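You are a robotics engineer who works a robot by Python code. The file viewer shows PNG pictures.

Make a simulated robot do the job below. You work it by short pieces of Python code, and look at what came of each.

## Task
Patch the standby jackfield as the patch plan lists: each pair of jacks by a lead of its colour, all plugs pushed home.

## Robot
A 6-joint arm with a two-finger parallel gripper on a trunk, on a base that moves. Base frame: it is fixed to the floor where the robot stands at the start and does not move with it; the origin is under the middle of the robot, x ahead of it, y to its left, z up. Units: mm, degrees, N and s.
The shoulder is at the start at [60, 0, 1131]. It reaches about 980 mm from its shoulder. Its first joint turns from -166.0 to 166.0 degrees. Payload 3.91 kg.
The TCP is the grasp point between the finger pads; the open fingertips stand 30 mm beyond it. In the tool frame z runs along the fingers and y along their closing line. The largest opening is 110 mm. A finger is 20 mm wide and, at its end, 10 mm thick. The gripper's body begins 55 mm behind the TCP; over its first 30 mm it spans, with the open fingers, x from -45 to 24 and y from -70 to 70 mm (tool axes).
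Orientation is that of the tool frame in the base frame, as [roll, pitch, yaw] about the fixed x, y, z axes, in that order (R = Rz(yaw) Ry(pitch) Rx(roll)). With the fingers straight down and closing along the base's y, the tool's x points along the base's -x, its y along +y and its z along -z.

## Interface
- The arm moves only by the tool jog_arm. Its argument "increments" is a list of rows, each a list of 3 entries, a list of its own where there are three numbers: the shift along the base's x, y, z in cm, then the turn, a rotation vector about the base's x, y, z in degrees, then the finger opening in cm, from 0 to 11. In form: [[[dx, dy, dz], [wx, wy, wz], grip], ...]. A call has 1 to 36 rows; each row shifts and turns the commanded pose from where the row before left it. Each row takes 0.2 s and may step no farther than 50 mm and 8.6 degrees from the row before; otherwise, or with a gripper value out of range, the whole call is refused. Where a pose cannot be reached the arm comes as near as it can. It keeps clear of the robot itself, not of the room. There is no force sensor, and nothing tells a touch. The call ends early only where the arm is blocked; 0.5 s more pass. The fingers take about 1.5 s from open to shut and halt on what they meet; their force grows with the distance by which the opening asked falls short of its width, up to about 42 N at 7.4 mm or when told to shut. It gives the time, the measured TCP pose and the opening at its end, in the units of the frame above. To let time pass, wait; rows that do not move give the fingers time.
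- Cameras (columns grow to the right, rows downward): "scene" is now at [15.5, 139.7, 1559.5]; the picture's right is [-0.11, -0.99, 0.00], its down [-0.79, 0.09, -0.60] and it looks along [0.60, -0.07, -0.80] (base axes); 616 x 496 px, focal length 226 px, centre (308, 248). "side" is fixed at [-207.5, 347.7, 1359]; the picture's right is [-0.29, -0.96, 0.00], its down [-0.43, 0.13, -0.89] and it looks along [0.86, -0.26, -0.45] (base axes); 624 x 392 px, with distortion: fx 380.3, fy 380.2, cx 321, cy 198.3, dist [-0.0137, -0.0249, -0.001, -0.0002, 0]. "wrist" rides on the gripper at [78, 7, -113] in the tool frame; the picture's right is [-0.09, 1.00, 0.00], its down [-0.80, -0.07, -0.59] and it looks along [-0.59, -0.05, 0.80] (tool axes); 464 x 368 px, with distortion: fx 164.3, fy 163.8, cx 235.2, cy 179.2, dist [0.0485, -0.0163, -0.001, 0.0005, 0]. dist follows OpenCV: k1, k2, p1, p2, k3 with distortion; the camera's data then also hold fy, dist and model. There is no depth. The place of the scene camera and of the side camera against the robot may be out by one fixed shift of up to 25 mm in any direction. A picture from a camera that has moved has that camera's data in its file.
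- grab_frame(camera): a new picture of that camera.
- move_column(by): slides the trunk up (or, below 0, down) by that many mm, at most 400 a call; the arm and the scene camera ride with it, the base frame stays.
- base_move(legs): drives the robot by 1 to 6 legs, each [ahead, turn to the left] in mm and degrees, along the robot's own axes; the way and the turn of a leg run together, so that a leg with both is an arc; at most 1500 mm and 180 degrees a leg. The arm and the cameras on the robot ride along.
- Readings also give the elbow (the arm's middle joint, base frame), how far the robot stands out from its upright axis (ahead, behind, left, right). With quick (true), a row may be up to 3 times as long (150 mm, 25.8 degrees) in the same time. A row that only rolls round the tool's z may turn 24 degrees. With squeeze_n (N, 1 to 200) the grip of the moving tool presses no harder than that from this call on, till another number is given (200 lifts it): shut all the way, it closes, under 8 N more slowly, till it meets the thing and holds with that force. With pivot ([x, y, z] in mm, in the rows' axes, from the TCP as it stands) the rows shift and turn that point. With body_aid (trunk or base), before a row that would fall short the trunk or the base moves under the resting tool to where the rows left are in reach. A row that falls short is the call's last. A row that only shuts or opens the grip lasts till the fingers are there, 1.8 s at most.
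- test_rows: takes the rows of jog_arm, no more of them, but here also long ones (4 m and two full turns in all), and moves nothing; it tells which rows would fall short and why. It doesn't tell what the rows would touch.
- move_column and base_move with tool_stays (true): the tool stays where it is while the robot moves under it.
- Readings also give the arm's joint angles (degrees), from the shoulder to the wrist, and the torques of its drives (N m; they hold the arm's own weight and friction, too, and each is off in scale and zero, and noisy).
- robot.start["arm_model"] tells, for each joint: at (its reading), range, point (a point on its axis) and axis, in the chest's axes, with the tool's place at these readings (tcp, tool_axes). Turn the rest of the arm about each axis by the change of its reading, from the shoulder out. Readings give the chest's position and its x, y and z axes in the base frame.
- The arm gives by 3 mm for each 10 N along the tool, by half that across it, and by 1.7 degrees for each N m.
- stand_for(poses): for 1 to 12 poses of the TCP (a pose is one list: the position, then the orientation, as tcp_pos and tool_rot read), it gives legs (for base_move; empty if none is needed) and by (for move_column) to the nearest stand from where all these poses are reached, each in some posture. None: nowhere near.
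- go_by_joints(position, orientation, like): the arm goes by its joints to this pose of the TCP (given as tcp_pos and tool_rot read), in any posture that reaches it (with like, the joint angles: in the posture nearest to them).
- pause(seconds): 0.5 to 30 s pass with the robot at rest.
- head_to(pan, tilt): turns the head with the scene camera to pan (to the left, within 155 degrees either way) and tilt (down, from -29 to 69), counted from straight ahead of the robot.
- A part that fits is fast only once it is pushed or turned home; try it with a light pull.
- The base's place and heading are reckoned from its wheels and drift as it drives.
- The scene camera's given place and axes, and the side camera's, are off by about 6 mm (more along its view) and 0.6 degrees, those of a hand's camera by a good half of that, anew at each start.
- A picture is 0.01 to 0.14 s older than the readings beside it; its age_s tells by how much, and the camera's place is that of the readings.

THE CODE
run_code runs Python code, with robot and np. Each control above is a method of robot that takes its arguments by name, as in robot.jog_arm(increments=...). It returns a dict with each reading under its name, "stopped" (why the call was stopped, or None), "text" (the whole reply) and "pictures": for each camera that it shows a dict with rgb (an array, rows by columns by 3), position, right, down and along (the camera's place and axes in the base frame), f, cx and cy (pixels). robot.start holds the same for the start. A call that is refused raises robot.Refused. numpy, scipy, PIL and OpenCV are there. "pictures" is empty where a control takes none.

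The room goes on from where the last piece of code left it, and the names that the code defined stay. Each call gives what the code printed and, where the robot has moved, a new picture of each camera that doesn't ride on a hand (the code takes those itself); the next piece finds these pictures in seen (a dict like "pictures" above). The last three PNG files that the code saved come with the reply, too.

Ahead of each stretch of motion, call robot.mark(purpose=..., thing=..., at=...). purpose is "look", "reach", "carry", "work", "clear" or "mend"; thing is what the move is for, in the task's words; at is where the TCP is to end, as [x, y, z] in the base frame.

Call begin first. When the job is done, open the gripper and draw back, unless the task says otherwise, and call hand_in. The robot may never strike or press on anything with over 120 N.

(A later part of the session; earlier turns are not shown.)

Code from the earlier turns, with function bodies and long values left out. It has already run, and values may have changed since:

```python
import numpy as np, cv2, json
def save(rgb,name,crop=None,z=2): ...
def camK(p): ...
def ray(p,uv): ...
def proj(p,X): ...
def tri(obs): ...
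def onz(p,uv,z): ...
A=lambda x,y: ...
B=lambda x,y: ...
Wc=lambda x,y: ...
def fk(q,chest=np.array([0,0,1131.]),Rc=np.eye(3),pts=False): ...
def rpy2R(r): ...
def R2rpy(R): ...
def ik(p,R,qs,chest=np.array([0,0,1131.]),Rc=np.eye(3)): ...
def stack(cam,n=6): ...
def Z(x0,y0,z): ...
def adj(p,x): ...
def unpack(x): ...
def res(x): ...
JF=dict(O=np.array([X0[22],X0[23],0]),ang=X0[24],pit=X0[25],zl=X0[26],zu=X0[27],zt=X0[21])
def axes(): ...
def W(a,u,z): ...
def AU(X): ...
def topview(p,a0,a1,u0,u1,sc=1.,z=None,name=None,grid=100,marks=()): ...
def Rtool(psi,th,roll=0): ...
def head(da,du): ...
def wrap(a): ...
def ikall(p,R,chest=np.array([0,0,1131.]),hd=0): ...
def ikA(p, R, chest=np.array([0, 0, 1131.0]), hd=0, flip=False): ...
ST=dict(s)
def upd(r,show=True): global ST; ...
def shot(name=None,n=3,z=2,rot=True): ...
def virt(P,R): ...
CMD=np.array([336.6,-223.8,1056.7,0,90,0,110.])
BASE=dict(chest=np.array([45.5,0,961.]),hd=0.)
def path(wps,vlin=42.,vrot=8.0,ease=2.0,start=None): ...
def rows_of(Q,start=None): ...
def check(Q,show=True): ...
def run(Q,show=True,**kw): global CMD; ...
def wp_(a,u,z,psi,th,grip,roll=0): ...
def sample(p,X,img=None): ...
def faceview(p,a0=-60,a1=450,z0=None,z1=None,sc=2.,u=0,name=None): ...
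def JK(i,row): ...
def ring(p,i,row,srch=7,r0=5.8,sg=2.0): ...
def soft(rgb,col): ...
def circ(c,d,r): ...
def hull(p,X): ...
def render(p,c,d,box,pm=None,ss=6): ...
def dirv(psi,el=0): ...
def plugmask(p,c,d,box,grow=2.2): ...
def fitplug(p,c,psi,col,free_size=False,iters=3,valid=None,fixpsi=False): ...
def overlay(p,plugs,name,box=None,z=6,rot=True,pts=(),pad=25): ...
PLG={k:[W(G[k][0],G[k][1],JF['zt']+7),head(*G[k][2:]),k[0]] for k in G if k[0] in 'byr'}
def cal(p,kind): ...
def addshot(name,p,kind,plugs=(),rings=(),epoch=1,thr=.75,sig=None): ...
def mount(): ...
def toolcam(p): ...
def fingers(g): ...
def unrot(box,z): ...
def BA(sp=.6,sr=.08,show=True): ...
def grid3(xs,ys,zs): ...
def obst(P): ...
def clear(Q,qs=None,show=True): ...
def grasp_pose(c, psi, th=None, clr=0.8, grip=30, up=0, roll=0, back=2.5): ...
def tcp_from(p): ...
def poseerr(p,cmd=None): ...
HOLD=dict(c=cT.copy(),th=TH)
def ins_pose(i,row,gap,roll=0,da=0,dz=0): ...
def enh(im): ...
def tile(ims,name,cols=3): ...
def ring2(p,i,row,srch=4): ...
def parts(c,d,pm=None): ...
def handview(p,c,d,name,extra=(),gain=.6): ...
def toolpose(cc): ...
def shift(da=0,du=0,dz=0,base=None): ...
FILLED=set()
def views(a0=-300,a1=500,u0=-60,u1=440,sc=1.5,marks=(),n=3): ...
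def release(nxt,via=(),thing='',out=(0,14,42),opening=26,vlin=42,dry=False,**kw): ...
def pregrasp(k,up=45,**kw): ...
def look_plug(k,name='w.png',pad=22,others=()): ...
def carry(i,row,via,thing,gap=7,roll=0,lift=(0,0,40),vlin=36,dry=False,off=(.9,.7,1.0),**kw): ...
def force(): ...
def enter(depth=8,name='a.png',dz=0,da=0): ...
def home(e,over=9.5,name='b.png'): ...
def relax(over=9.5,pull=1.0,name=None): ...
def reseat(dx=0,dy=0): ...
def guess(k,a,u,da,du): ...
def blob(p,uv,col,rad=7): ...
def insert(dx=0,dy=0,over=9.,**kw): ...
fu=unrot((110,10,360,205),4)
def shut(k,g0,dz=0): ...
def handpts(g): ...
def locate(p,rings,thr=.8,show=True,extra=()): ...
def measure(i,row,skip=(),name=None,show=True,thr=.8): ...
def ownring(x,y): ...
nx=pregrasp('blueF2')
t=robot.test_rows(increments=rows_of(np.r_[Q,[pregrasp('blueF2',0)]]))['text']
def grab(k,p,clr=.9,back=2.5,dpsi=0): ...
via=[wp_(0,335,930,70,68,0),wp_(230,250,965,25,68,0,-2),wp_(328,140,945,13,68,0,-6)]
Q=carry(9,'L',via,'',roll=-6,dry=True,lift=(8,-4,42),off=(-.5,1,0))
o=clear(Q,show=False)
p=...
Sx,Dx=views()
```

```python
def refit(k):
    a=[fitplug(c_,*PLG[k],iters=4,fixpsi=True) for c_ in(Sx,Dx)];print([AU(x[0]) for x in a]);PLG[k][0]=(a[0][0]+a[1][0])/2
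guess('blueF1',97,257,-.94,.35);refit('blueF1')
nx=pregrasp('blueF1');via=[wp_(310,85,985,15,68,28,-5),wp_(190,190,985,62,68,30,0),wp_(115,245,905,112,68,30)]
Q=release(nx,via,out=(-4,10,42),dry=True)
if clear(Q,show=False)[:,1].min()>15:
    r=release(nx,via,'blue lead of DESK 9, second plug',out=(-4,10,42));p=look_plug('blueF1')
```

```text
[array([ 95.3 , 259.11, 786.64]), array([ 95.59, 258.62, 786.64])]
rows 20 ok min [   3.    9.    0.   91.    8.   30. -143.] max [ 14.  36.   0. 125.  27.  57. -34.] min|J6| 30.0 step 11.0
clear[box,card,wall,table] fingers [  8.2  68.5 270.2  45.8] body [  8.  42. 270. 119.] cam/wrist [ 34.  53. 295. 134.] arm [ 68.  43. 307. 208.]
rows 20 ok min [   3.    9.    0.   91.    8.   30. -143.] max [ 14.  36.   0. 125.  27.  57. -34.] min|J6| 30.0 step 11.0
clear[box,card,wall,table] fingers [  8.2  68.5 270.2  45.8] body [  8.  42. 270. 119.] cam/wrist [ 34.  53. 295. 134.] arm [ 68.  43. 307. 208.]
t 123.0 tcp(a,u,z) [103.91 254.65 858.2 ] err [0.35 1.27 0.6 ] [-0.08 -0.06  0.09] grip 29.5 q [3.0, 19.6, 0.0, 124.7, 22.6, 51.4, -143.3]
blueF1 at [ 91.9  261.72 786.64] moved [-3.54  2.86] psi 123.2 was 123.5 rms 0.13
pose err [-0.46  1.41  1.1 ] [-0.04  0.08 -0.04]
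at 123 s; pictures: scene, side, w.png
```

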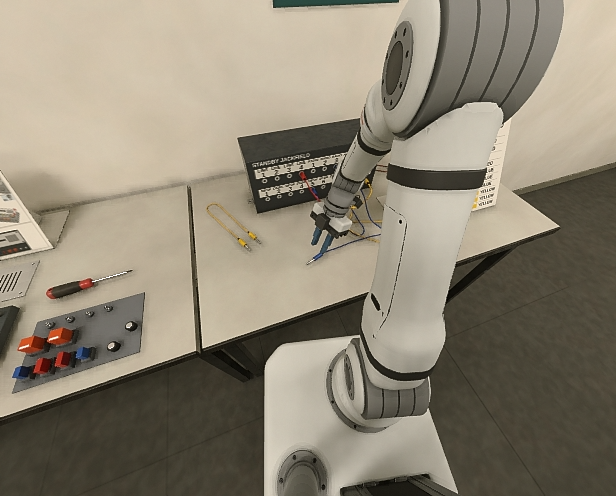

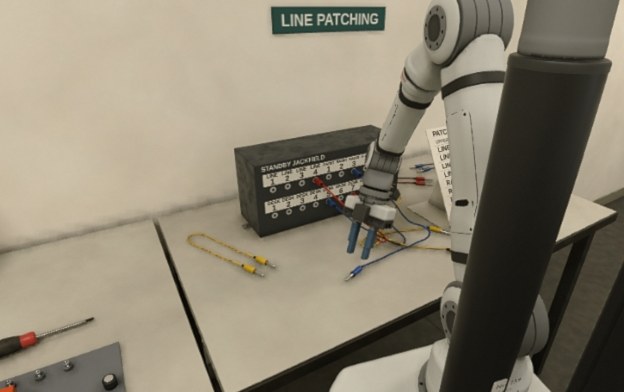

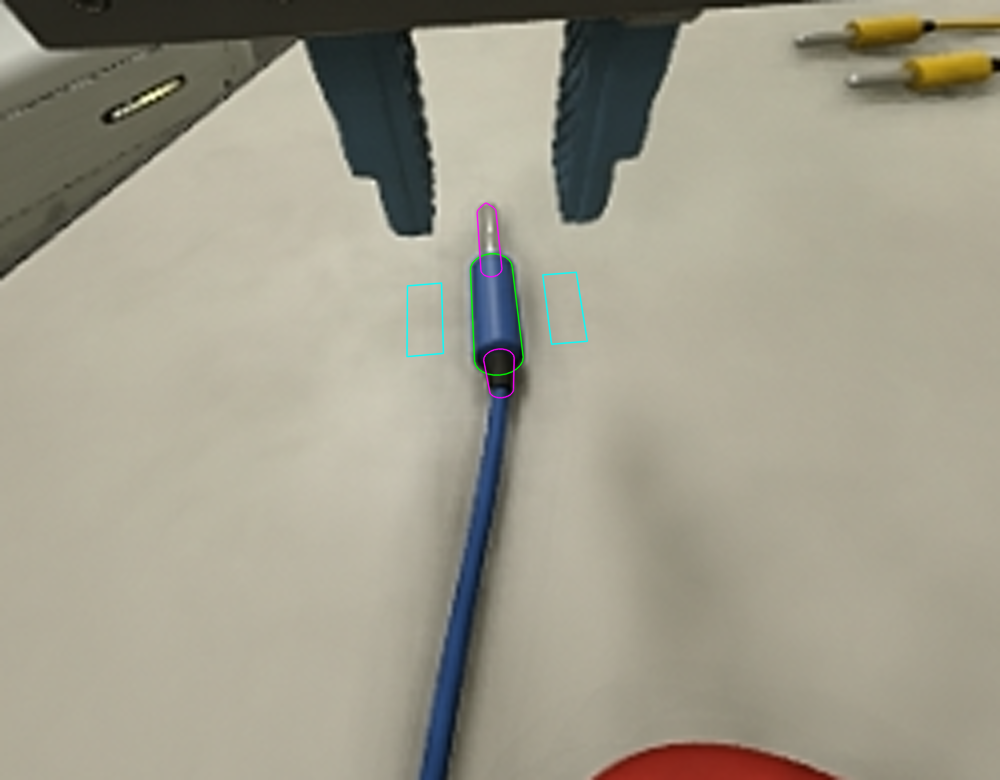

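```python
p=grab('blueF1',p)
via=[wp_(140,225,935,80,68,0),wp_(200,135,978,28,68,0)]
e,ax,p=carry(6,'U',via,'blue lead to RADIO 2',lift=(3,-3,45),off=(0,.7,.5))
```

```text
t 124.8 tcp(a,u,z) [101.6  256.17 811.3 ] err [ 1.58  1.72 -0.49] [-0.    0.   -0.17] grip 12.3 q [3.0, 25.1, 0.0, 126.5, 25.5, 44.7, -146.8]
pose err [0.69 0.95 0.17] [-0.02 -0.01 -0.16] corner z 0.16
hold [-0.88  0.   27.66] [ 0.34  0.   27.97]
rows 19 ok min [   3.    8.    0.  103.   12.   34. -146.] max [ 10.  24.   0. 126.  29.  55. -26.] min|J6| 34.0 step 11.0
clear[box,card,wall,table] fingers [ 42.5 183.8 304.5   8.5] body [ 46. 149. 304.  82.] cam/wrist [ 91. 162. 330.  97.] arm [139. 167. 342. 170.]
clear[box,card,wall,table] fingers [  5.2 193.4 267.2 131.1] body [ 20. 150. 267. 205.] cam/wrist [ 62. 164. 292. 219.] arm [139. 167. 342. 293.]
t 129.1 tcp(a,u,z) [213.77  62.02 940.8 ] err [ 0.89  0.39 -1.86] [ 0.02 -0.1  -0.18] grip 12.3 q [4.3, 22.8, 0.0, 103.0, 11.7, 33.5, -25.7]
tip-jack [ 0.41  5.78 -1.29] axis [ 0.14 -0.04] rings ['U1', 'U2', 'U3', 'U8', 'U9', 'U10', 'L1', 'L2', 'L4'] hand-cmd(a,u,z) [ 0.29 -0.54 -1.05] tq [-0.5, -14.4, -0.35, -4.79, 0.24, -0.41, -0.07]
at 129 s; pictures: scene, side, a.png, w.png
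```

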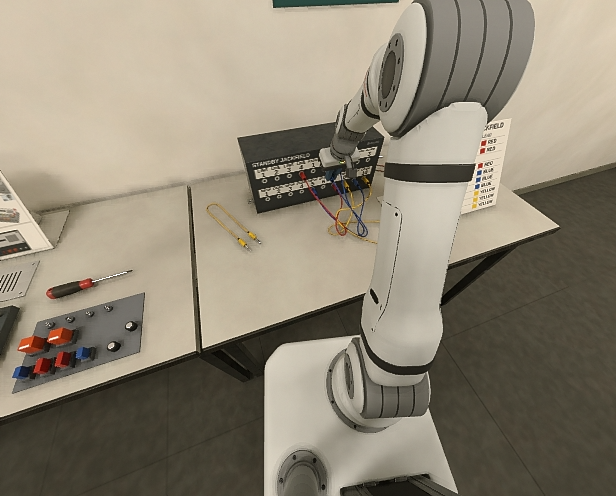

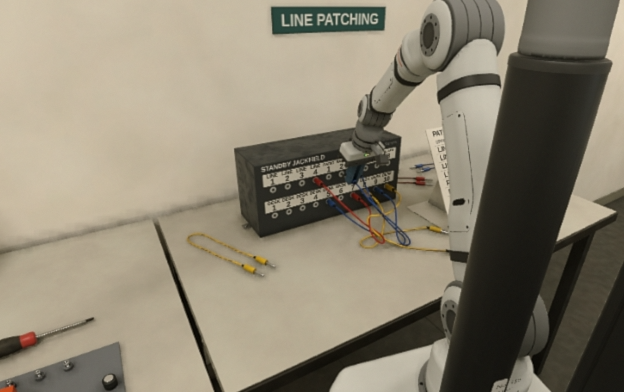

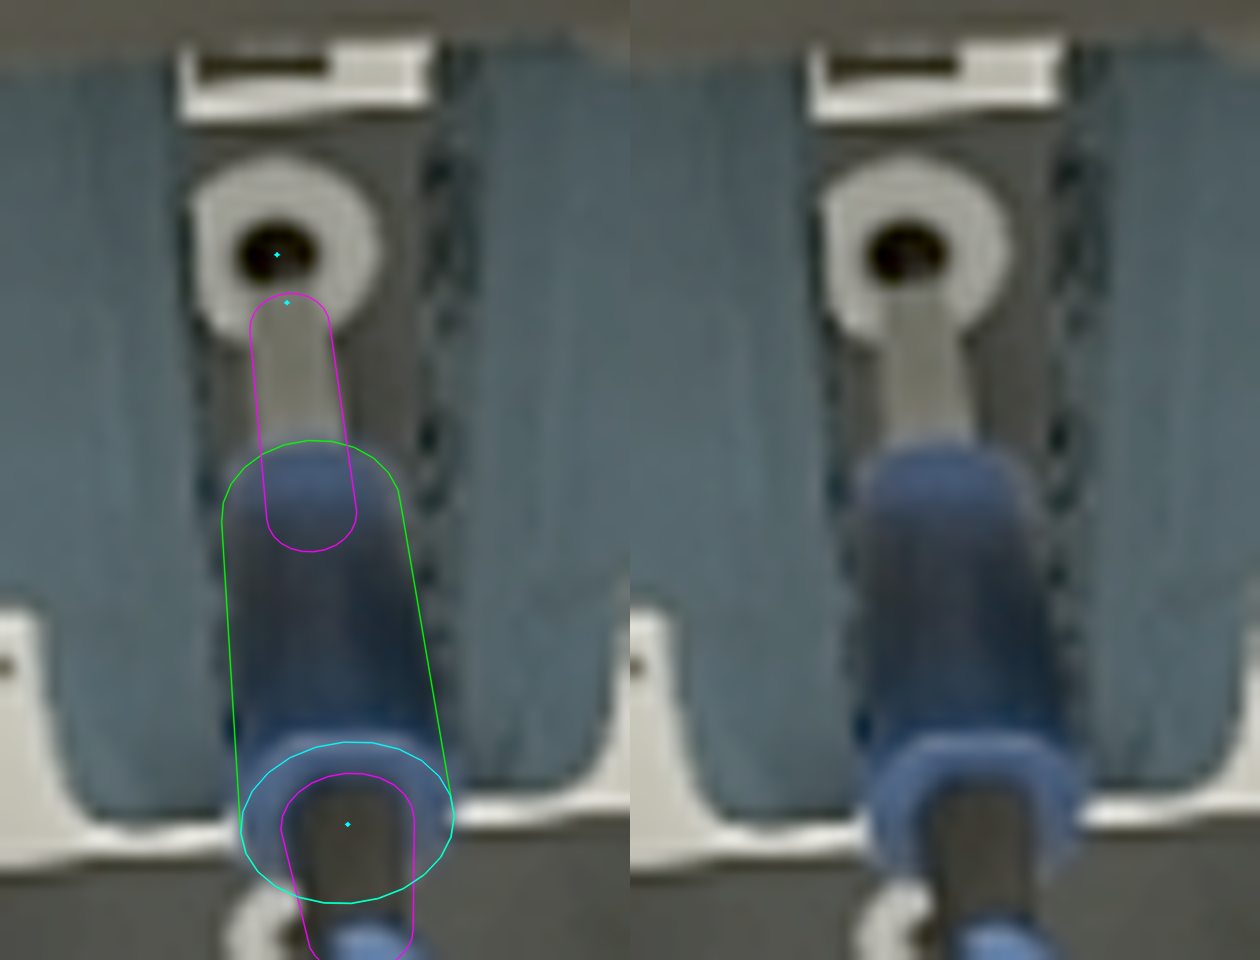

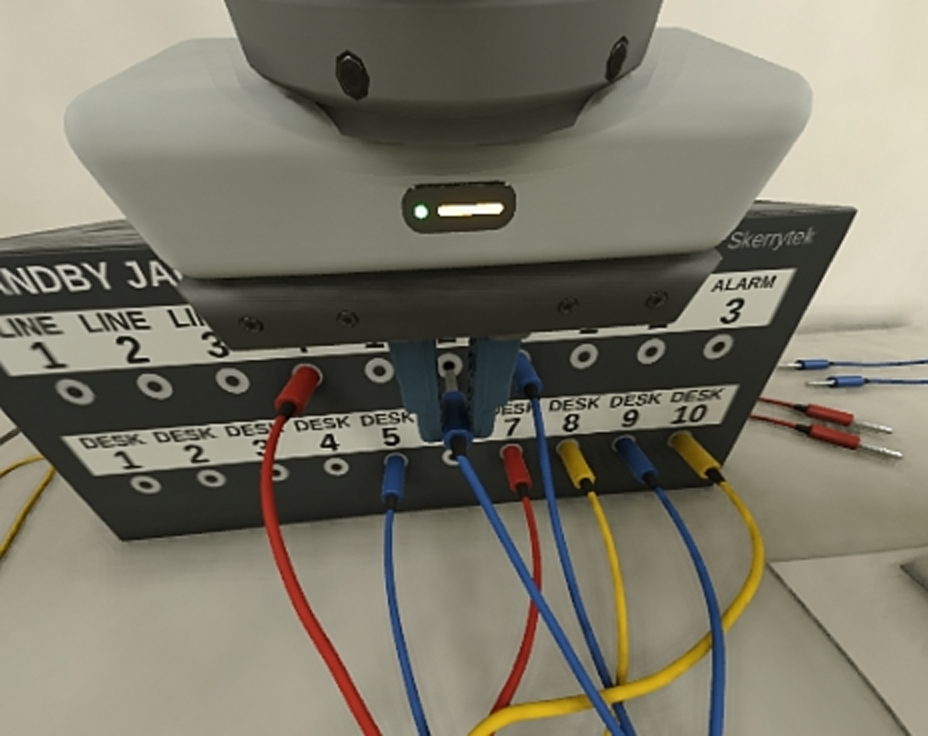

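```python
ok=insert(-3,11,dz=-.6)
Sx,Dx=views()
```

```text
correct -0.17857960268671036 0.9453205083124431 gap 4.057291417487902
tip-jack [ 0.12 -7.66  0.52] axis [-0.02 -0.22] rings ['U1', 'U2', 'U3', 'U8', 'U9', 'U10', 'L1', 'L2', 'L4', 'L6'] hand-cmd(a,u,z) [ 0.61 -0.28  0.25] tq [-0.22, -14.52, -0.65, -6.1, 0.09, -0.65, 0.06]
tip-jack [ -0.13 -31.13   0.04] axis [ 0.12 -0.85] rings ['U2', 'U3', 'U8', 'U9', 'U10', 'L1', 'L2', 'L3', 'L4', 'L6'] hand-cmd(a,u,z) [0.21 7.8  0.41] tq [-4.78, -16.14, -0.42, -12.89, 1.25, -3.63, -0.03]
lag 8.4
tip-jack [ -0.17 -31.07   0.23] axis [-0.07 -0.27] rings ['U2', 'U3', 'U8', 'U9', 'U10', 'L1', 'L2', 'L3', 'L4', 'L6'] hand-cmd(a,u,z) [ 0.37 -1.74  0.01] tq [0.97, -14.81, -0.52, -5.01, -0.02, -0.21, -0.02]
moved on pull [-0.04  0.06  0.19]
at 132 s; pictures: scene, side, w.png, a.png, b.png
```

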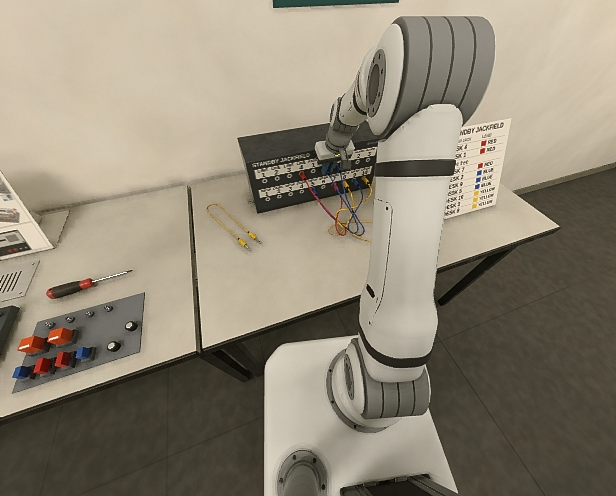

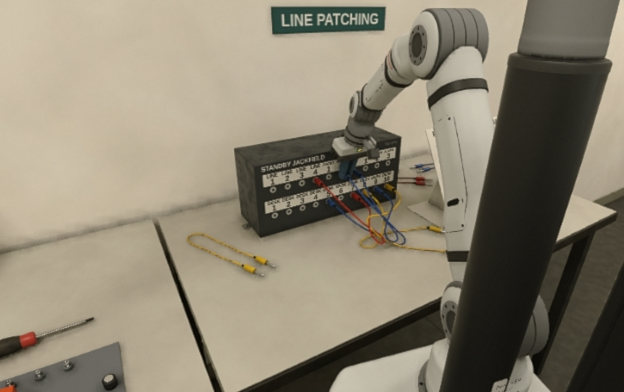

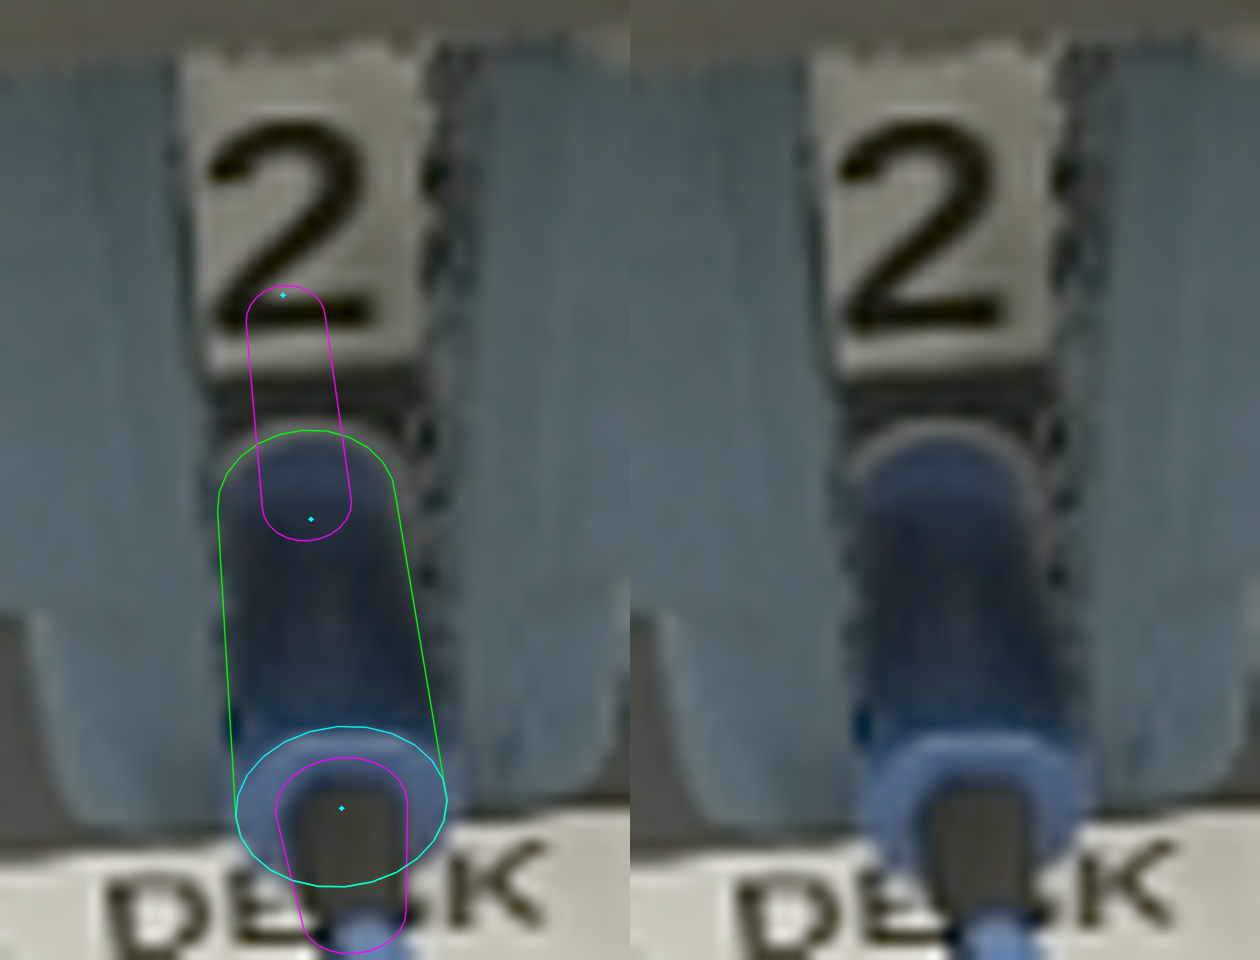

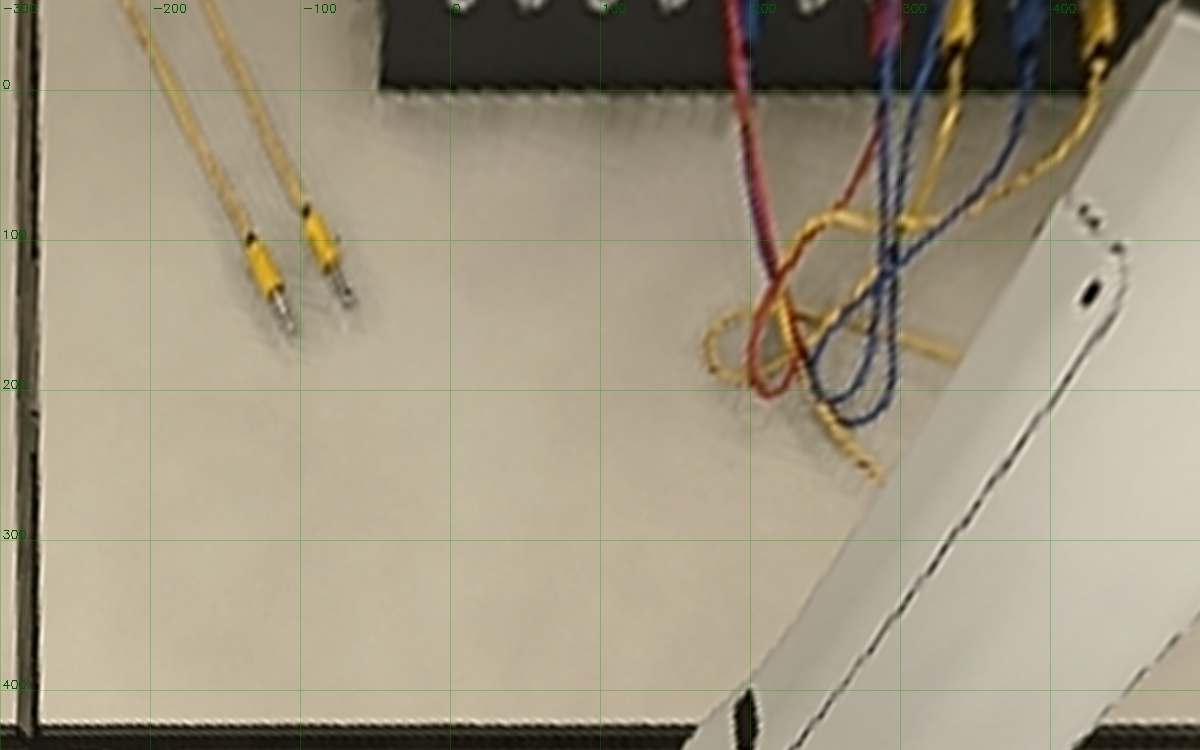

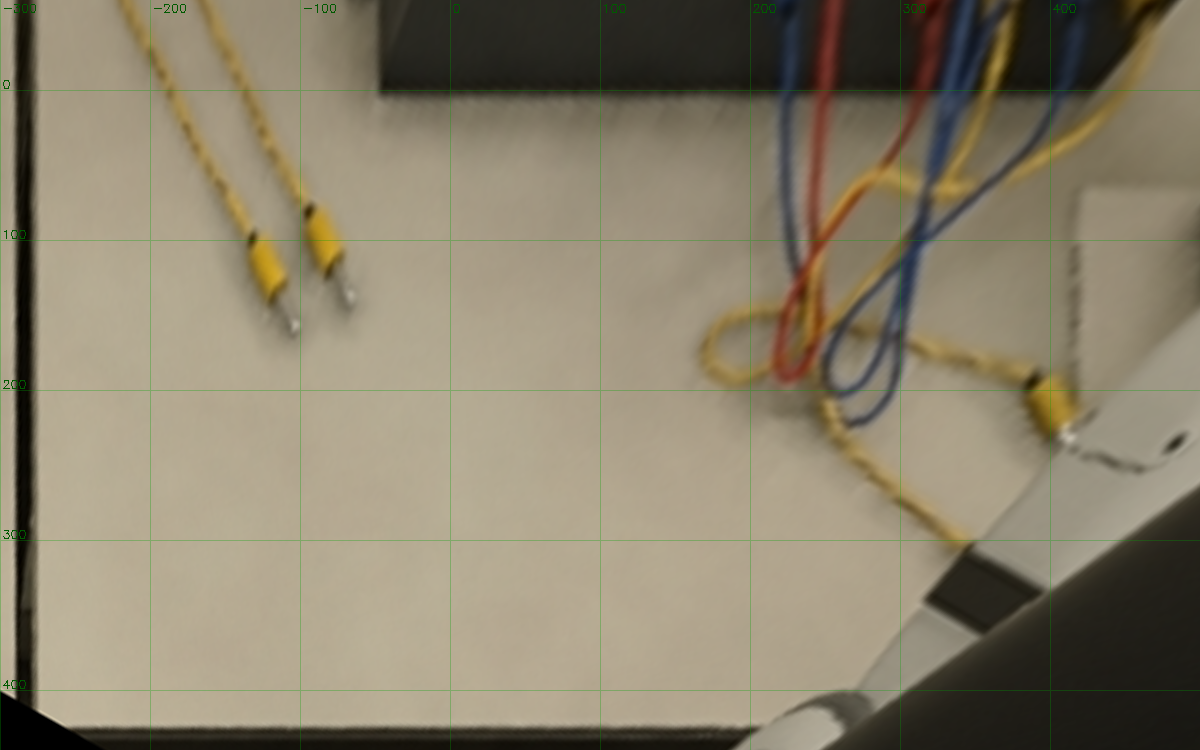

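```python
guess('yelM1',394,213,.5,.87)
c,ps,e,_=fitplug(Dx,*PLG['yelM1'],iters=4);print(AU(c),ps,e);overlay(Dx,[(c,dirv(ps))],'a.png',z=14,rot=False,pad=14)
PLG['yelM1'][0]=c
for th in(68,58):
  for ps_ in(-138,-130,-122):
    for up,da in((0,0),(20,0),(45,0),(45,-20),(80,-40)):
        g=shift(da,0,0,base=grasp_pose(c,ps_,th=th,up=up,grip=26));o=clear([g],qs=[ikA(g[:3],Rtool(*g[3:6]),BASE['chest'])],show=False)
        print((th,ps_,up,da),o[:,1].round(),end=' | ')
    print()
```

```text
[395.83 211.93 786.64] -136.13815754441373 0.16091400682100016
(68, -138, 0, 0) [16.  2.  9.  7.] | (68, -138, 20, 0) [ 7. -3.  9.  9.] | (68, -138, 45, 0) [-2. -0. 11. 12.] | (68, -138, 45, -20) [17. -0. 30. 31.] | (68, -138, 80, -40) [37. 25. 54. 57.] | 
(68, -130, 0, 0) [20.  2. 16. 18.] | (68, -130, 20, 0) [11.  1. 16. 20.] | (68, -130, 45, 0) [ 2. -3. 19. 24.] | (68, -130, 45, -20) [19.  4. 38. 43.] | (68, -130, 80, -40) [38. 26. 62. 68.] | 
(68, -122, 0, 0) [24. -2. 22. 28.] | (68, -122, 20, 0) [16.  6. 23. 31.] | (68, -122, 45, 0) [ 7. -2. 26. 35.] | (68, -122, 45, -20) [22. 11. 45. 54.] | (68, -122, 80, -40) [40. 31. 70. 79.] | 
(58, -138, 0, 0) [21. -3. 24. 27.] | (58, -138, 20, 0) [13.  6. 21. 25.] | (58, -138, 45, 0) [ 2. -1. 20. 24.] | (58, -138, 45, -20) [17.  6. 40. 44.] | (58, -138, 80, -40) [38. 25. 60. 65.] | 
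(58, -130, 0, 0) [23.  0. 32. 39.] | (58, -130, 20, 0) [14.  2. 30. 38.] | (58, -130, 45, 0) [ 5.  5. 30. 38.] | (58, -130, 45, -20) [20. 14. 50. 58.] | (58, -130, 80, -40) [39. 32. 71. 80.] | 
(58, -122, 0, 0) [25.  4. 39. 51.] | (58, -122, 20, 0) [16.  3. 39. 51.] | (58, -122, 45, 0) [ 8. 11. 39. 51.] | (58, -122, 45, -20) [22. 23. 59. 71.] | (58, -122, 80, -40) [41. 39. 80. 93.] |
at 132 s; pictures: a.png
```

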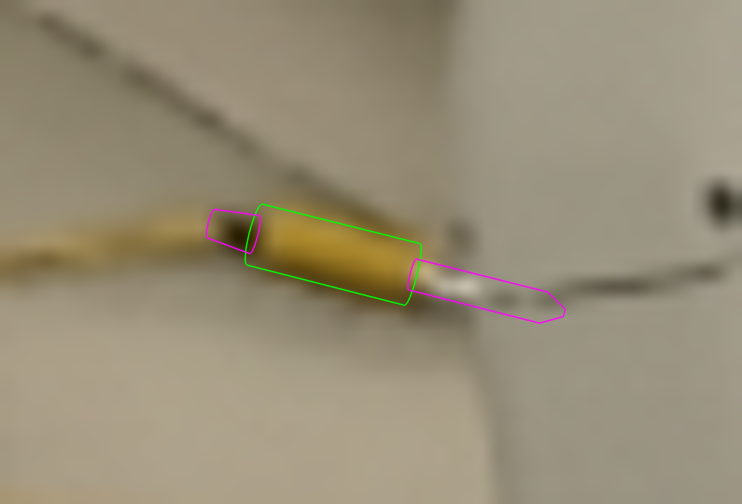

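```python
def handboxes(g):
    hw=max(57,g/2+15);B=[([-24,-hw,-105],[24,hw,-55]),([-45,-35,-85],[-24,35,-55]),([-52,-30,-115],[-24,30,-85]),([-42,-42,-140],[42,42,-105]),([40,-12,-140],[100,26,-103])]
    for sg in(1,-1):
        for t,z0,z1,w in((10,12,30,10),(17,-20,12,12),(24,-55,-20,13)):
            ys=sorted([sg*g/2,sg*(g/2+t)]);B.append(([-w,ys[0],z0],[w,ys[1],z1]))
    return B
def cardpts():
    l=np.linspace(0,1,100);E=[]
    for a in(421.5,430,445,465,490,520,560,600,650,700,760,840): E.append(np.array([W(a+2.5*x,250-145*x,JF['zt']+264*x) for x in l]))
    E.append(np.array([W(a,105,JF['zt']+264) for a in np.arange(424,840,4)]))
    return np.concatenate(E)
def cardgap(Q):
    C=cardpts();o=[]
    for q in np.atleast_2d(Q):
        L=(C-q[:3])@Rtool(*q[3:6]);g=max(q[6],12)
        o.append(min(np.linalg.norm(np.maximum(np.maximum(np.array(lo)-L,L-np.array(hi)),0),axis=1).min() for lo,hi in handboxes(g)))
    return np.array(o)
for th in(62,58,54,50):
  for ps_ in(-136,-130,-124):
    print(th,ps_,cardgap([shift(da,0,0,base=grasp_pose(c,ps_,th=th,up=up,grip=22)) for up,da in((0,0),(15,0),(30,-10),(45,-25),(80,-45))]).round())
for th in(58,54):
  for roll in(-25,-32,-40):
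    HOLD['th']=th;o=[ins_pose(10,'U',gp,roll) for gp in(25,7,-31)];print(th,roll,cardgap(o).round(),ikA(o[1][:3],Rtool(*o[1][3:6]),BASE['chest']).round())
HOLD['th']=68
```

```text
62 -136 [ 0.  0.  9. 13. 34.]
62 -130 [ 0.  1. 13. 18. 37.]
62 -124 [ 3.  2. 14. 24. 42.]
58 -136 [ 2.  1. 13. 17. 35.]
58 -130 [ 5.  2. 14. 23. 40.]
58 -124 [ 8.  4. 15. 29. 45.]
54 -136 [ 7.  2. 14. 22. 37.]
54 -130 [11.  5. 16. 28. 43.]
54 -124 [14.  9. 18. 30. 48.]
50 -136 [13.  7. 15. 27. 40.]
50 -130 [17. 11. 19. 29. 46.]
50 -124 [20. 15. 21. 30. 49.]
58 -25 [11. 15. 28.] [ 15.  25.   0. 105. -21.  11. -16.]
58 -32 [21. 23. 39.] [ 13.  25.   0. 108. -67.  11.  27.]
58 -40 [32. 33. 51.] [  11.   25.    0.  110. -100.   17.   57.]
54 -25 [10. 12. 25.] [ 16.  25.   0. 108.  -7.   5. -31.]
54 -32 [19. 20. 35.] [ 14.  25.   0. 110. -97.   6.  57.]
54 -40 [29. 30. 46.] [  12.   25.    0.  112. -121.   15.   77.]
at 132 s; pictures: none, as the robot has not moved
```

```python
PLG['yelM1'][1]=-135
nx=shift(-28,0,0,base=grasp_pose(PLG['yelM1'][0],-125,th=55,up=45,grip=22))
via=[wp_(262,125,990,-40,64,24),wp_(325,180,925,-108,57,22)]
Q=release(nx,via,dry=True);print(cardgap(Q).round())
# lowest hand points over the cables
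r=release(nx,via,'yellow lead of DESK 8, second plug');p=look_plug('yelM1')
```

```text
rows 21 ok min [  2.  14.   0.  96. -37.  35. -23.] max [ 10.  37.   0. 108.  10.  66. 135.] min|J6| 35.0 step 12.0
clear[box,card,wall,table] fingers [ 11.1  30.1 273.1  45.8] body [ 32.  30. 273. 107.] cam/wrist [ 67.  68. 298. 103.] arm [ 59.  81. 310. 184.]
[154. 154. 149. 142. 137. 136. 137. 135. 131. 124. 119. 115. 111. 106.
  97.  86.  75.  63.  48.  36.  32.]
rows 21 ok min [  2.  14.   0.  96. -37.  35. -23.] max [ 10.  37.   0. 108.  10.  66. 135.] min|J6| 35.0 step 12.0
clear[box,card,wall,table] fingers [ 11.1  30.1 273.1  45.8] body [ 32.  30. 273. 107.] cam/wrist [ 67.  68. 298. 103.] arm [ 59.  81. 310. 184.]
t 137.8 tcp(a,u,z) [359.02 202.55 855.4 ] err [-0.63 -0.41 -0.95] [ 0.08 -0.06 -0.1 ] grip 22.5 q [10.1, 37.0, 0.0, 98.0, -34.6, 65.9, 135.5]
yelM1 at [394.59 215.81 786.64] moved [-1.23  3.87] psi -137.7 was -135 rms 0.23
pose err [0.22 0.98 0.25] [-0.05 -0.12 -0.32]
at 138 s; pictures: scene, side, w.png
```

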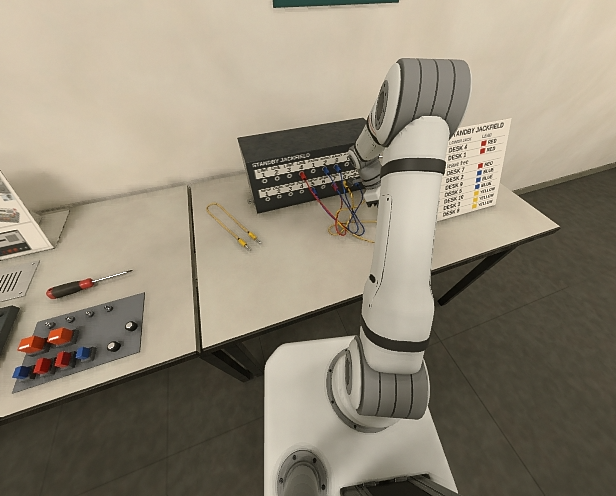

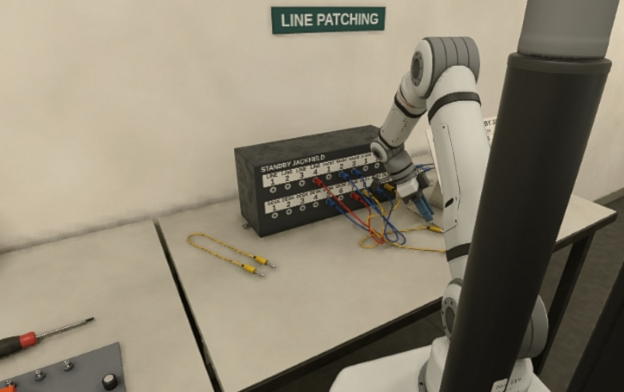

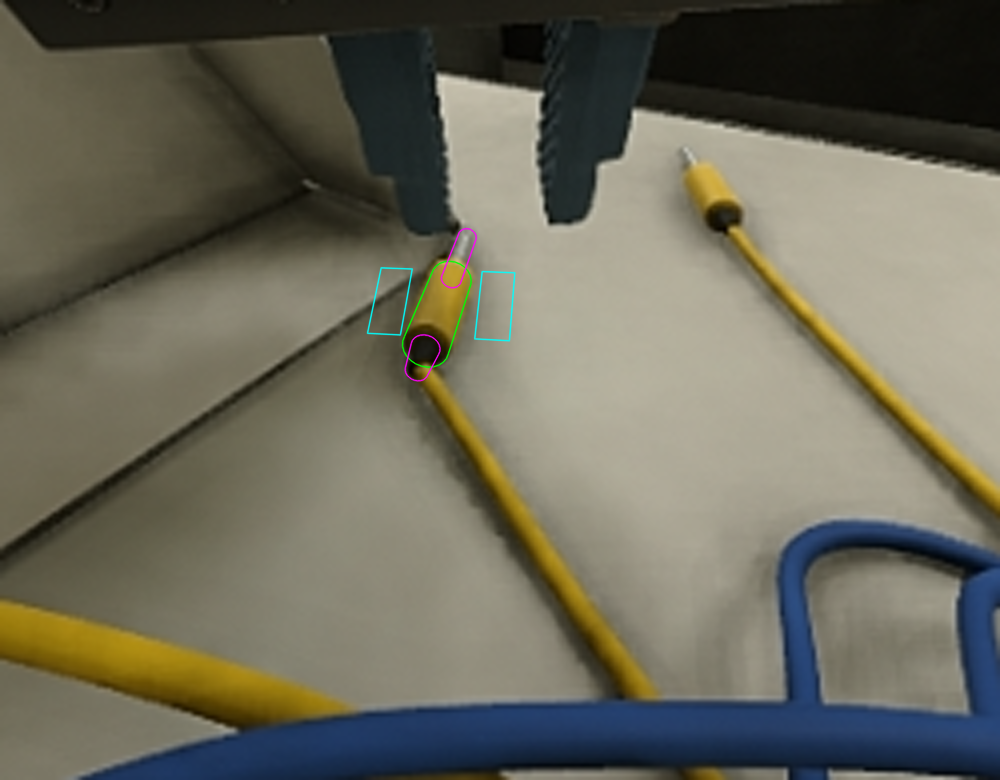

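```python
c_=cal(p,'w')
for uv in((0,556),(200,420),(330,332),(400,286),(455,228)): print(uv,AU(onz(c_,fu(*uv),JF['zt']+.5)))
print('inner fold',AU(onz(c_,fu(305,185),JF['zt']+2)),AU(onz(c_,fu(395,215),JF['zt']+2)))
c,ps,e,_=fitplug(c_,onz(c_,fu(712,192),JF['zt']+6.4),-112,'y',iters=4);print('yelF1',AU(c),ps,e);PLG['yelF1']=[c,ps,'y']
overlay(c_,[(PLG['yelM1'][0],dirv(PLG['yelM1'][1])),(c,dirv(ps))],'a.png',z=10,pad=10);
g0=grasp_pose(PLG['yelM1'][0],-126,th=55,grip=22);R=Rtool(*g0[3:6])
for x in(10,0,-10): print([AU(g0[:3]+R@[x,y,30]).round(1).tolist() for y in(11,19)])
print(cardgap([shift(da,0,up,base=g0) for up,da in((0,0),(15,0),(30,-12),(45,-28))]))
```

```text
(0, 556) [420.91 114.58 780.74]
(200, 420) [420.85 156.15 780.74]
(330, 332) [420.66 196.   780.74]
(400, 286) [420.02 223.91 780.74]
(455, 228) [429.88 262.36 780.74]
inner fold [510.28 253.74 782.24] [455.17 255.44 782.24]
yelF1 [354.66 325.04 786.64] -131.88809900333325 0.24671176708200993
[[399.9, 205.2, 781.0], [406.0, 199.9, 781.0]]
[[405.3, 211.4, 786.8], [411.3, 206.1, 786.8]]
[[410.7, 217.6, 792.5], [416.7, 212.3, 792.5]]
[ 9.46  7.06 20.68 32.55]
at 138 s; pictures: a.png
```

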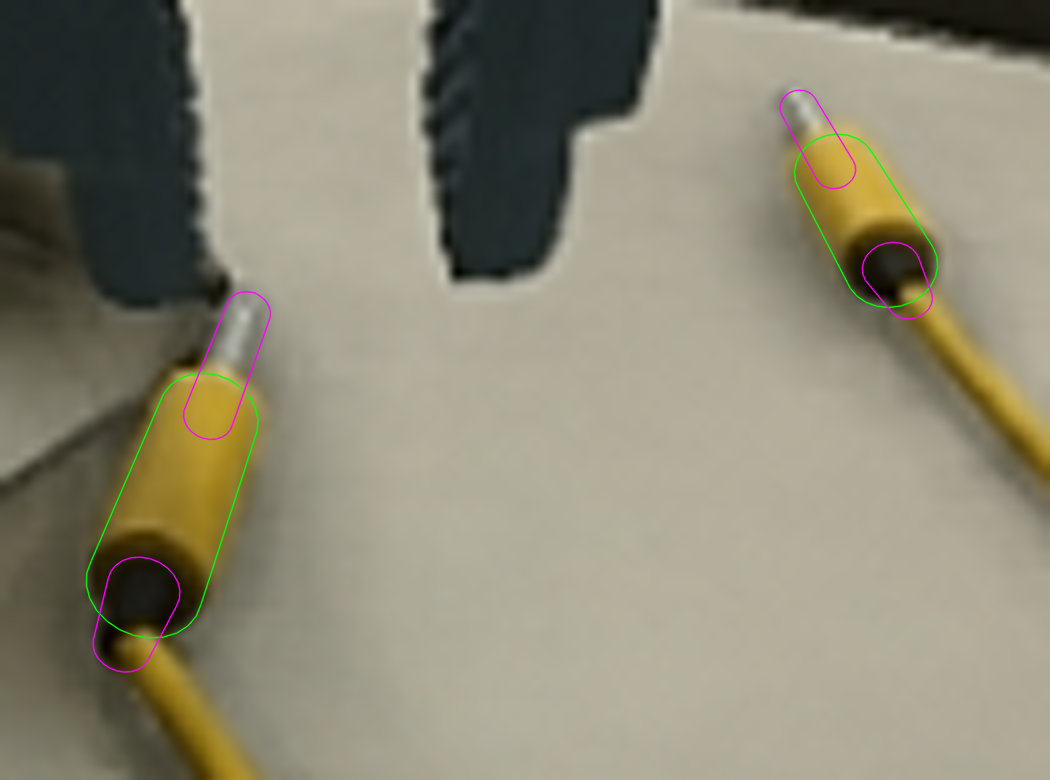

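```python
k='yelM1';e,_=poseerr(p);psi=-131;d=dirv(psi);ly=np.array([-d[1],d[0],0])
g0=grasp_pose(PLG[k][0],psi,th=54,clr=.9,grip=25,back=2.5);g0[:3]-=ly*2.0;g=g0.copy();g[:3]-=np.r_[e[:2],.4]
def off(b,dx,dz): q=b.copy();q[:3]+=d*dx+[0,0,dz];return q
Q=path([off(g,-12,20),off(g,-9,4),g],vlin=11,ease=1.2);clear(Q);print(cardgap(Q).round())
if cardgap(Q).min()>7:
    r=run(Q);p=shot(n=3);print(poseerr(p))
    overlay(cal(p,'w'),[(PLG[k][0],dirv(PLG[k][1]))],'a.png',box=(170,80,305,205),z=7);
```

```text
rows 7 ok min [ 10.  38.   0.  93. -35.  65. 136.] max [ 13.  43.   0.  97. -34.  68. 139.] min|J6| 65.0 step 2.0
clear[box,card,wall,table] fingers [140.5  18.6 402.5   0.5] body [ 97.   4. 359.  61.] cam/wrist [ 52.  39. 314.  55.] arm [ 39.  49. 301. 137.]
[30. 24. 17. 14. 14. 11.  8.]
t 139.6 tcp(a,u,z) [384.65 204.5  811.2 ] err [1.42 1.48 0.31] [-0.05 -0.06 -0.04] grip 25.0 q [12.9, 43.7, 0.0, 94.2, -34.7, 65.6, 139.5]
(array([1.86, 0.99, 1.8 ]), array([-0.05, -0.02, -0.18]))
at 140 s; pictures: scene, side, a.png
```

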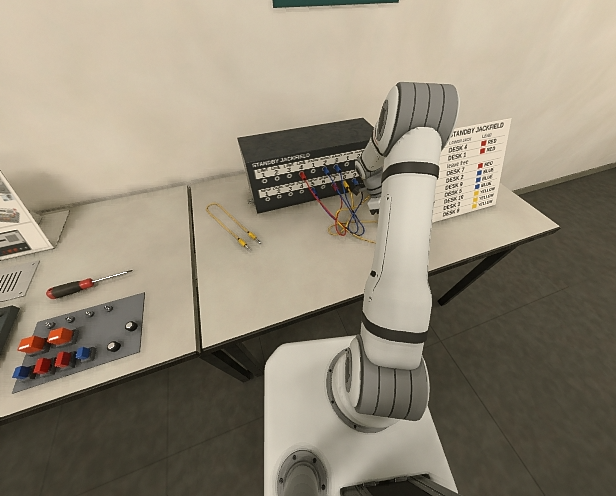

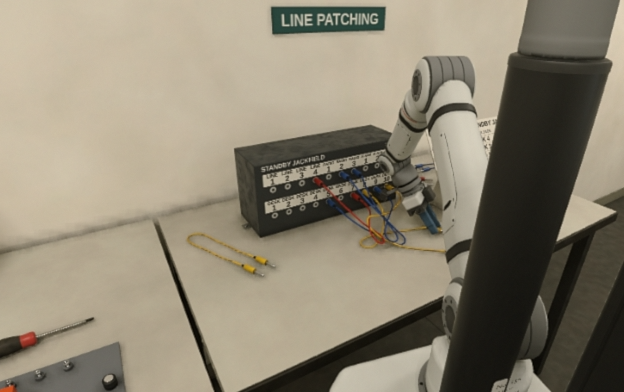

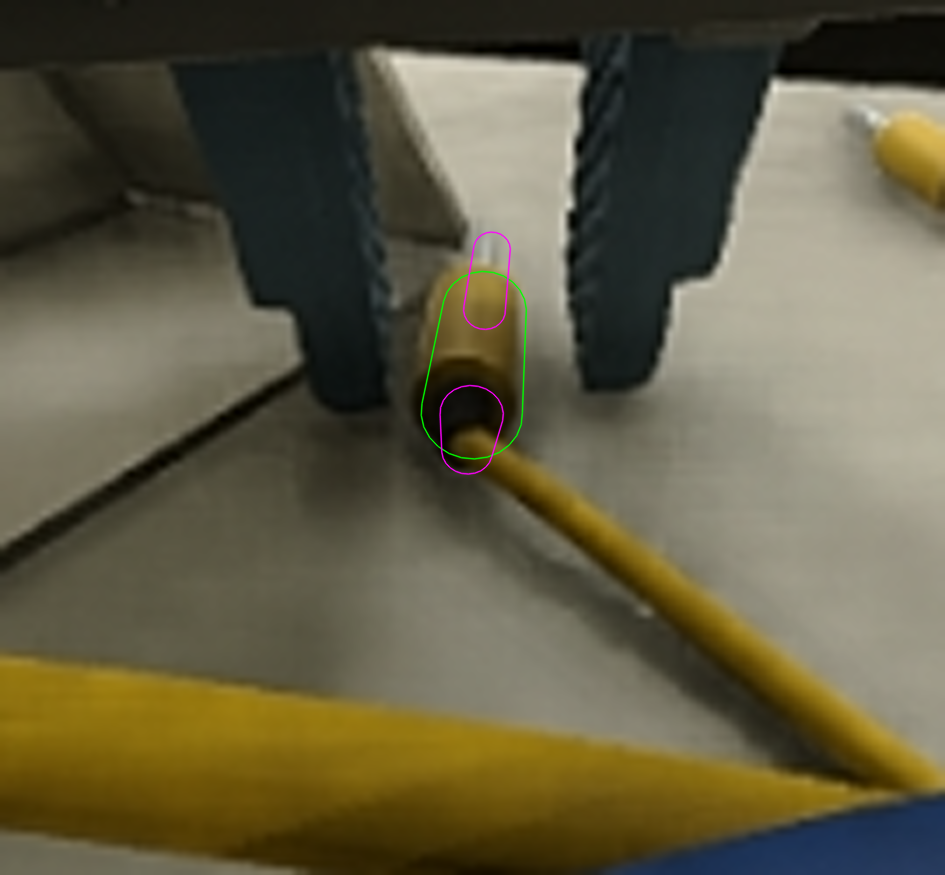

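```python
g=CMD.copy();g[:3]-=ly*2.2;g[2]-=.3;c=g.copy();c[6]=0
r=run([g,c]);p=shot(n=3);P,R=tcp_from(p);print(poseerr(p))
cn=Rtool(*g0[3:6]).T@(PLG[k][0]-g0[:3]);cn[1]=0;HOLD.clear();HOLD.update(c=cn,th=54.,k=k,p=p);print(cn)
t=np.radians(54);handview(p,cn,np.array([-np.sin(t),0,np.cos(t)]),'a.png')
via=[wp_(345,190,880,-122,57,0,-4),wp_(315,165,965,-70,60,0,-30),wp_(335,125,975,-10,56,0,-45)]
Q=carry(10,'U',via,'',roll=-45,dry=True,lift=(-12,-10,14),off=(0,.5,.3));print(cardgap(Q).round());print(check(Q,False)[:,4:].round().T)
```

```text
t 140.5 tcp(a,u,z) [383.36 206.05 810.9 ] err [1.28 0.94 0.31] [ 0.   0.  -0.2] grip 12.1 q [12.9, 43.5, 0.0, 94.6, -34.7, 65.4, 139.7]
(array([0.02, 0.54, 1.61]), array([-0.07, -0.04, -0.37]))
[ 3.3   0.   28.07]
rows 24 ok min [  -1.   19.    0.   93. -125.   20.   58.] max [ 12.  43.   0. 118. -30.  78. 140.] min|J6| 20.0 step 18.0
clear[box,card,wall,table] fingers [ 40.6  24.2 302.6   5.5] body [ 62.  11. 324.  66.] cam/wrist [ 52.  46. 303.  60.] arm [ 40.  55. 289. 142.]
clear[box,card,wall,table] fingers [  3.1  84.  265.1 126. ] body [ 25.  50. 287. 135.] cam/wrist [ 64.  70. 324. 158.] arm [136. 126. 389. 212.]
[14. 27. 41. 50. 58. 65. 73. 80. 83. 84. 84. 81. 76. 72. 67. 64. 62. 60.
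 57. 55. 52. 49. 37. 39.]
[[ -34.  -33.  -31.  -30.  -30.  -30.  -31.  -33.  -35.  -38.  -41.  -44.
   -48.  -53.  -57.  -63.  -68.  -75.  -81.  -90. -102. -121. -125. -124.]
 [  66.   68.   69.   71.   72.   74.   76.   77.   78.   78.   76.   74.
    71.   68.   64.   60.   55.   49.   42.   35.   28.   21.   20.   21.]
 [ 140.  138.  132.  123.  115.  107.  100.   93.   87.   81.   76.   71.
    68.   64.   62.   60.   58.   58.   58.   60.   65.   76.   79.   79.]]
at 141 s; pictures: scene, side, a.png
```

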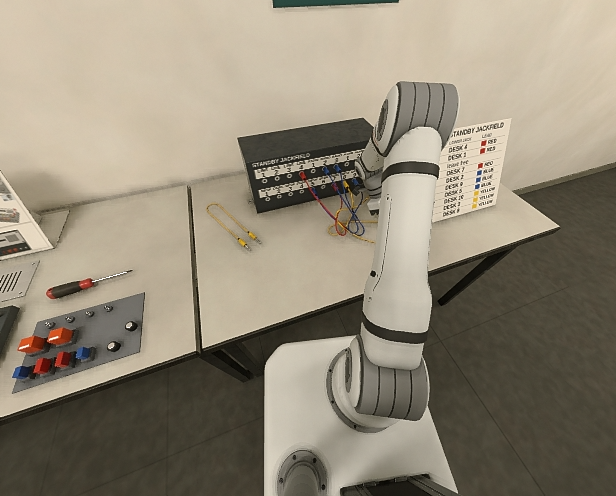

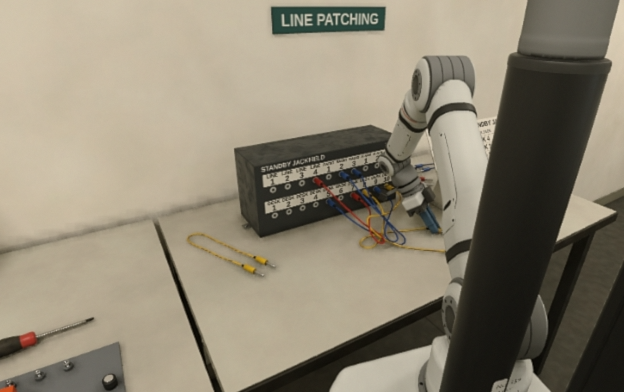

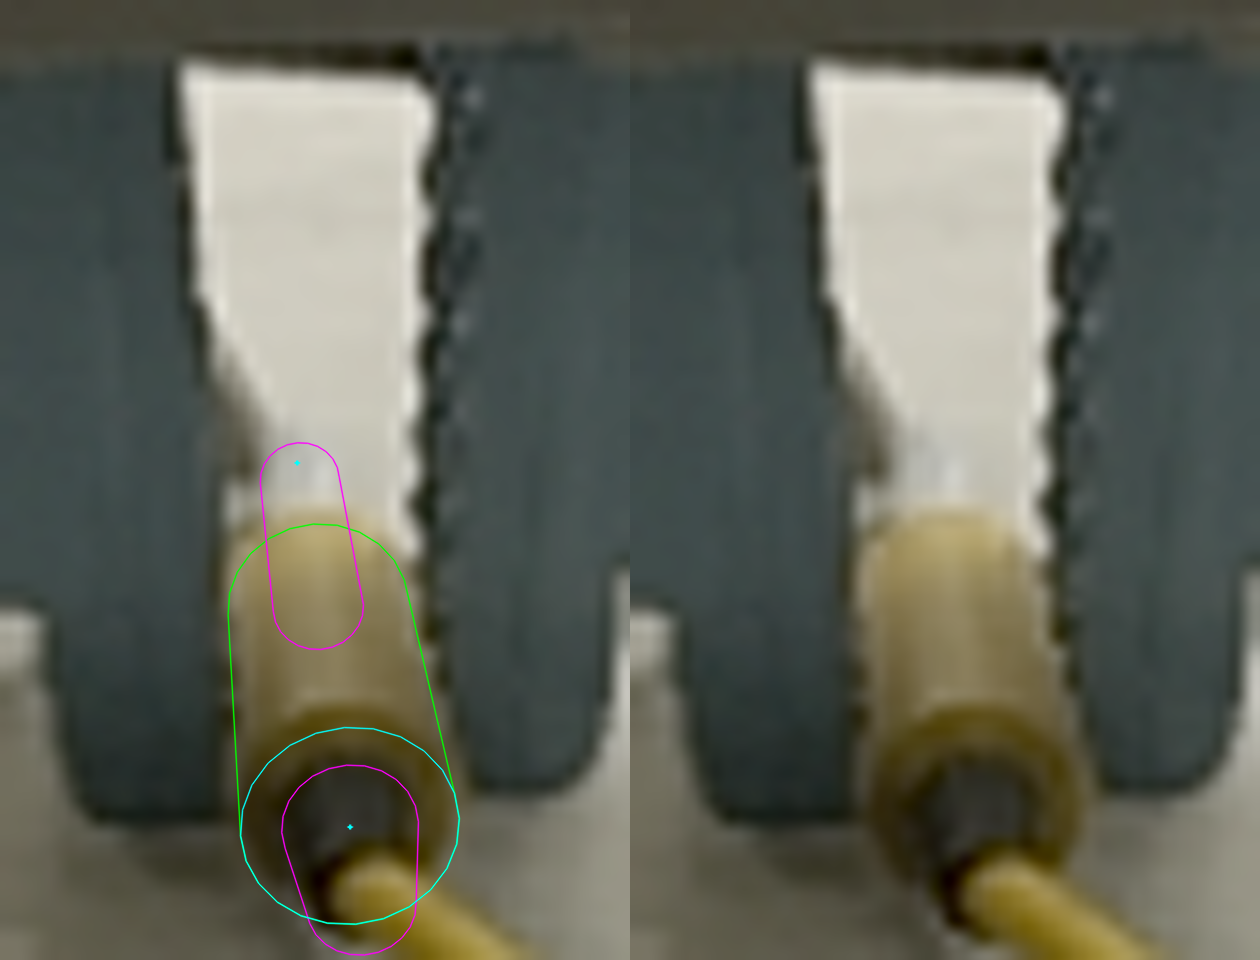

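```python
def pluggap(Q,skip=(),cable=False):
    C=[]
    for row,i in FILLED:
        if (row,i) in skip: continue
        J=JK(i,row);n=axes()[1]
        C+=[J+n*u for u in(0,10,20,30,40)] if not cable else [J+n*u-[0,0,(u-40)**2/130] for u in(50,60,70,80,90,100)]
    C=np.array(C);o=[]
    for q in np.atleast_2d(Q):
        L=(C-q[:3])@Rtool(*q[3:6]);g=max(q[6],12)
        o.append(min(np.linalg.norm(np.maximum(np.maximum(np.array(lo)-L,L-np.array(hi)),0),axis=1).min() for lo,hi in handboxes(g))-(2.3 if cable else 7))
    return np.array(o)
print(pluggap(Q).round(),pluggap(Q,cable=True).round())
via=[wp_(357,200,880,-128,57,0,0),wp_(335,190,965,-95,60,0,-14),wp_(325,150,1000,-40,58,0,-36),wp_(345,110,975,2,55,0,-45)]
Q=carry(10,'U',via,'',roll=-45,dry=True,lift=(-10,-6,14),off=(0,.5,.3));print(cardgap(Q).round());print(pluggap(Q).round(),pluggap(Q,cable=True).round())
```

```text
[24. 28. 11. 27. 44. 54. 68. 72. 72. 73. 75. 76. 76. 75. 74. 74. 75. 77.
 79. 80. 79. 72. 53. 45.] [12.  7. -2. 11. 36. 46. 60. 63. 63. 63. 65. 66. 68. 69. 69. 70. 70. 70.
 71. 71. 67. 58. 43. 38.]
rows 25 ok min [   0.   18.    0.   95. -125.   21.   54.] max [ 12.  43.   0. 117. -30.  73. 140.] min|J6| 21.0 step 20.0
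clear[box,card,wall,table] fingers [ 40.6  23.1 302.6   6.4] body [ 62.  11. 324.  67.] cam/wrist [ 57.  45. 319.  60.] arm [ 46.  55. 306. 143.]
clear[box,card,wall,table] fingers [  3.1  84.  265.1 126. ] body [ 25.  50. 287. 135.] cam/wrist [ 64.  70. 324. 158.] arm [136. 126. 389. 212.]
[13. 24. 27. 37. 46. 54. 62. 66. 69. 72. 74. 76. 77. 75. 71. 66. 62. 59.
 58. 55. 54. 54. 49. 37. 39.]
[ 25.  32.  27.  41.  57.  76.  90. 102. 104. 103. 103. 103. 104. 105.
 104. 103. 100.  97.  93.  89.  85.  80.  71.  53.  45.] [13.  8.  9. 32. 52. 71. 84. 95. 97. 96. 95. 96. 97. 98. 99. 99. 97. 94.
 89. 84. 78. 70. 58. 43. 38.]
at 141 s; pictures: none, as the robot has not moved
```

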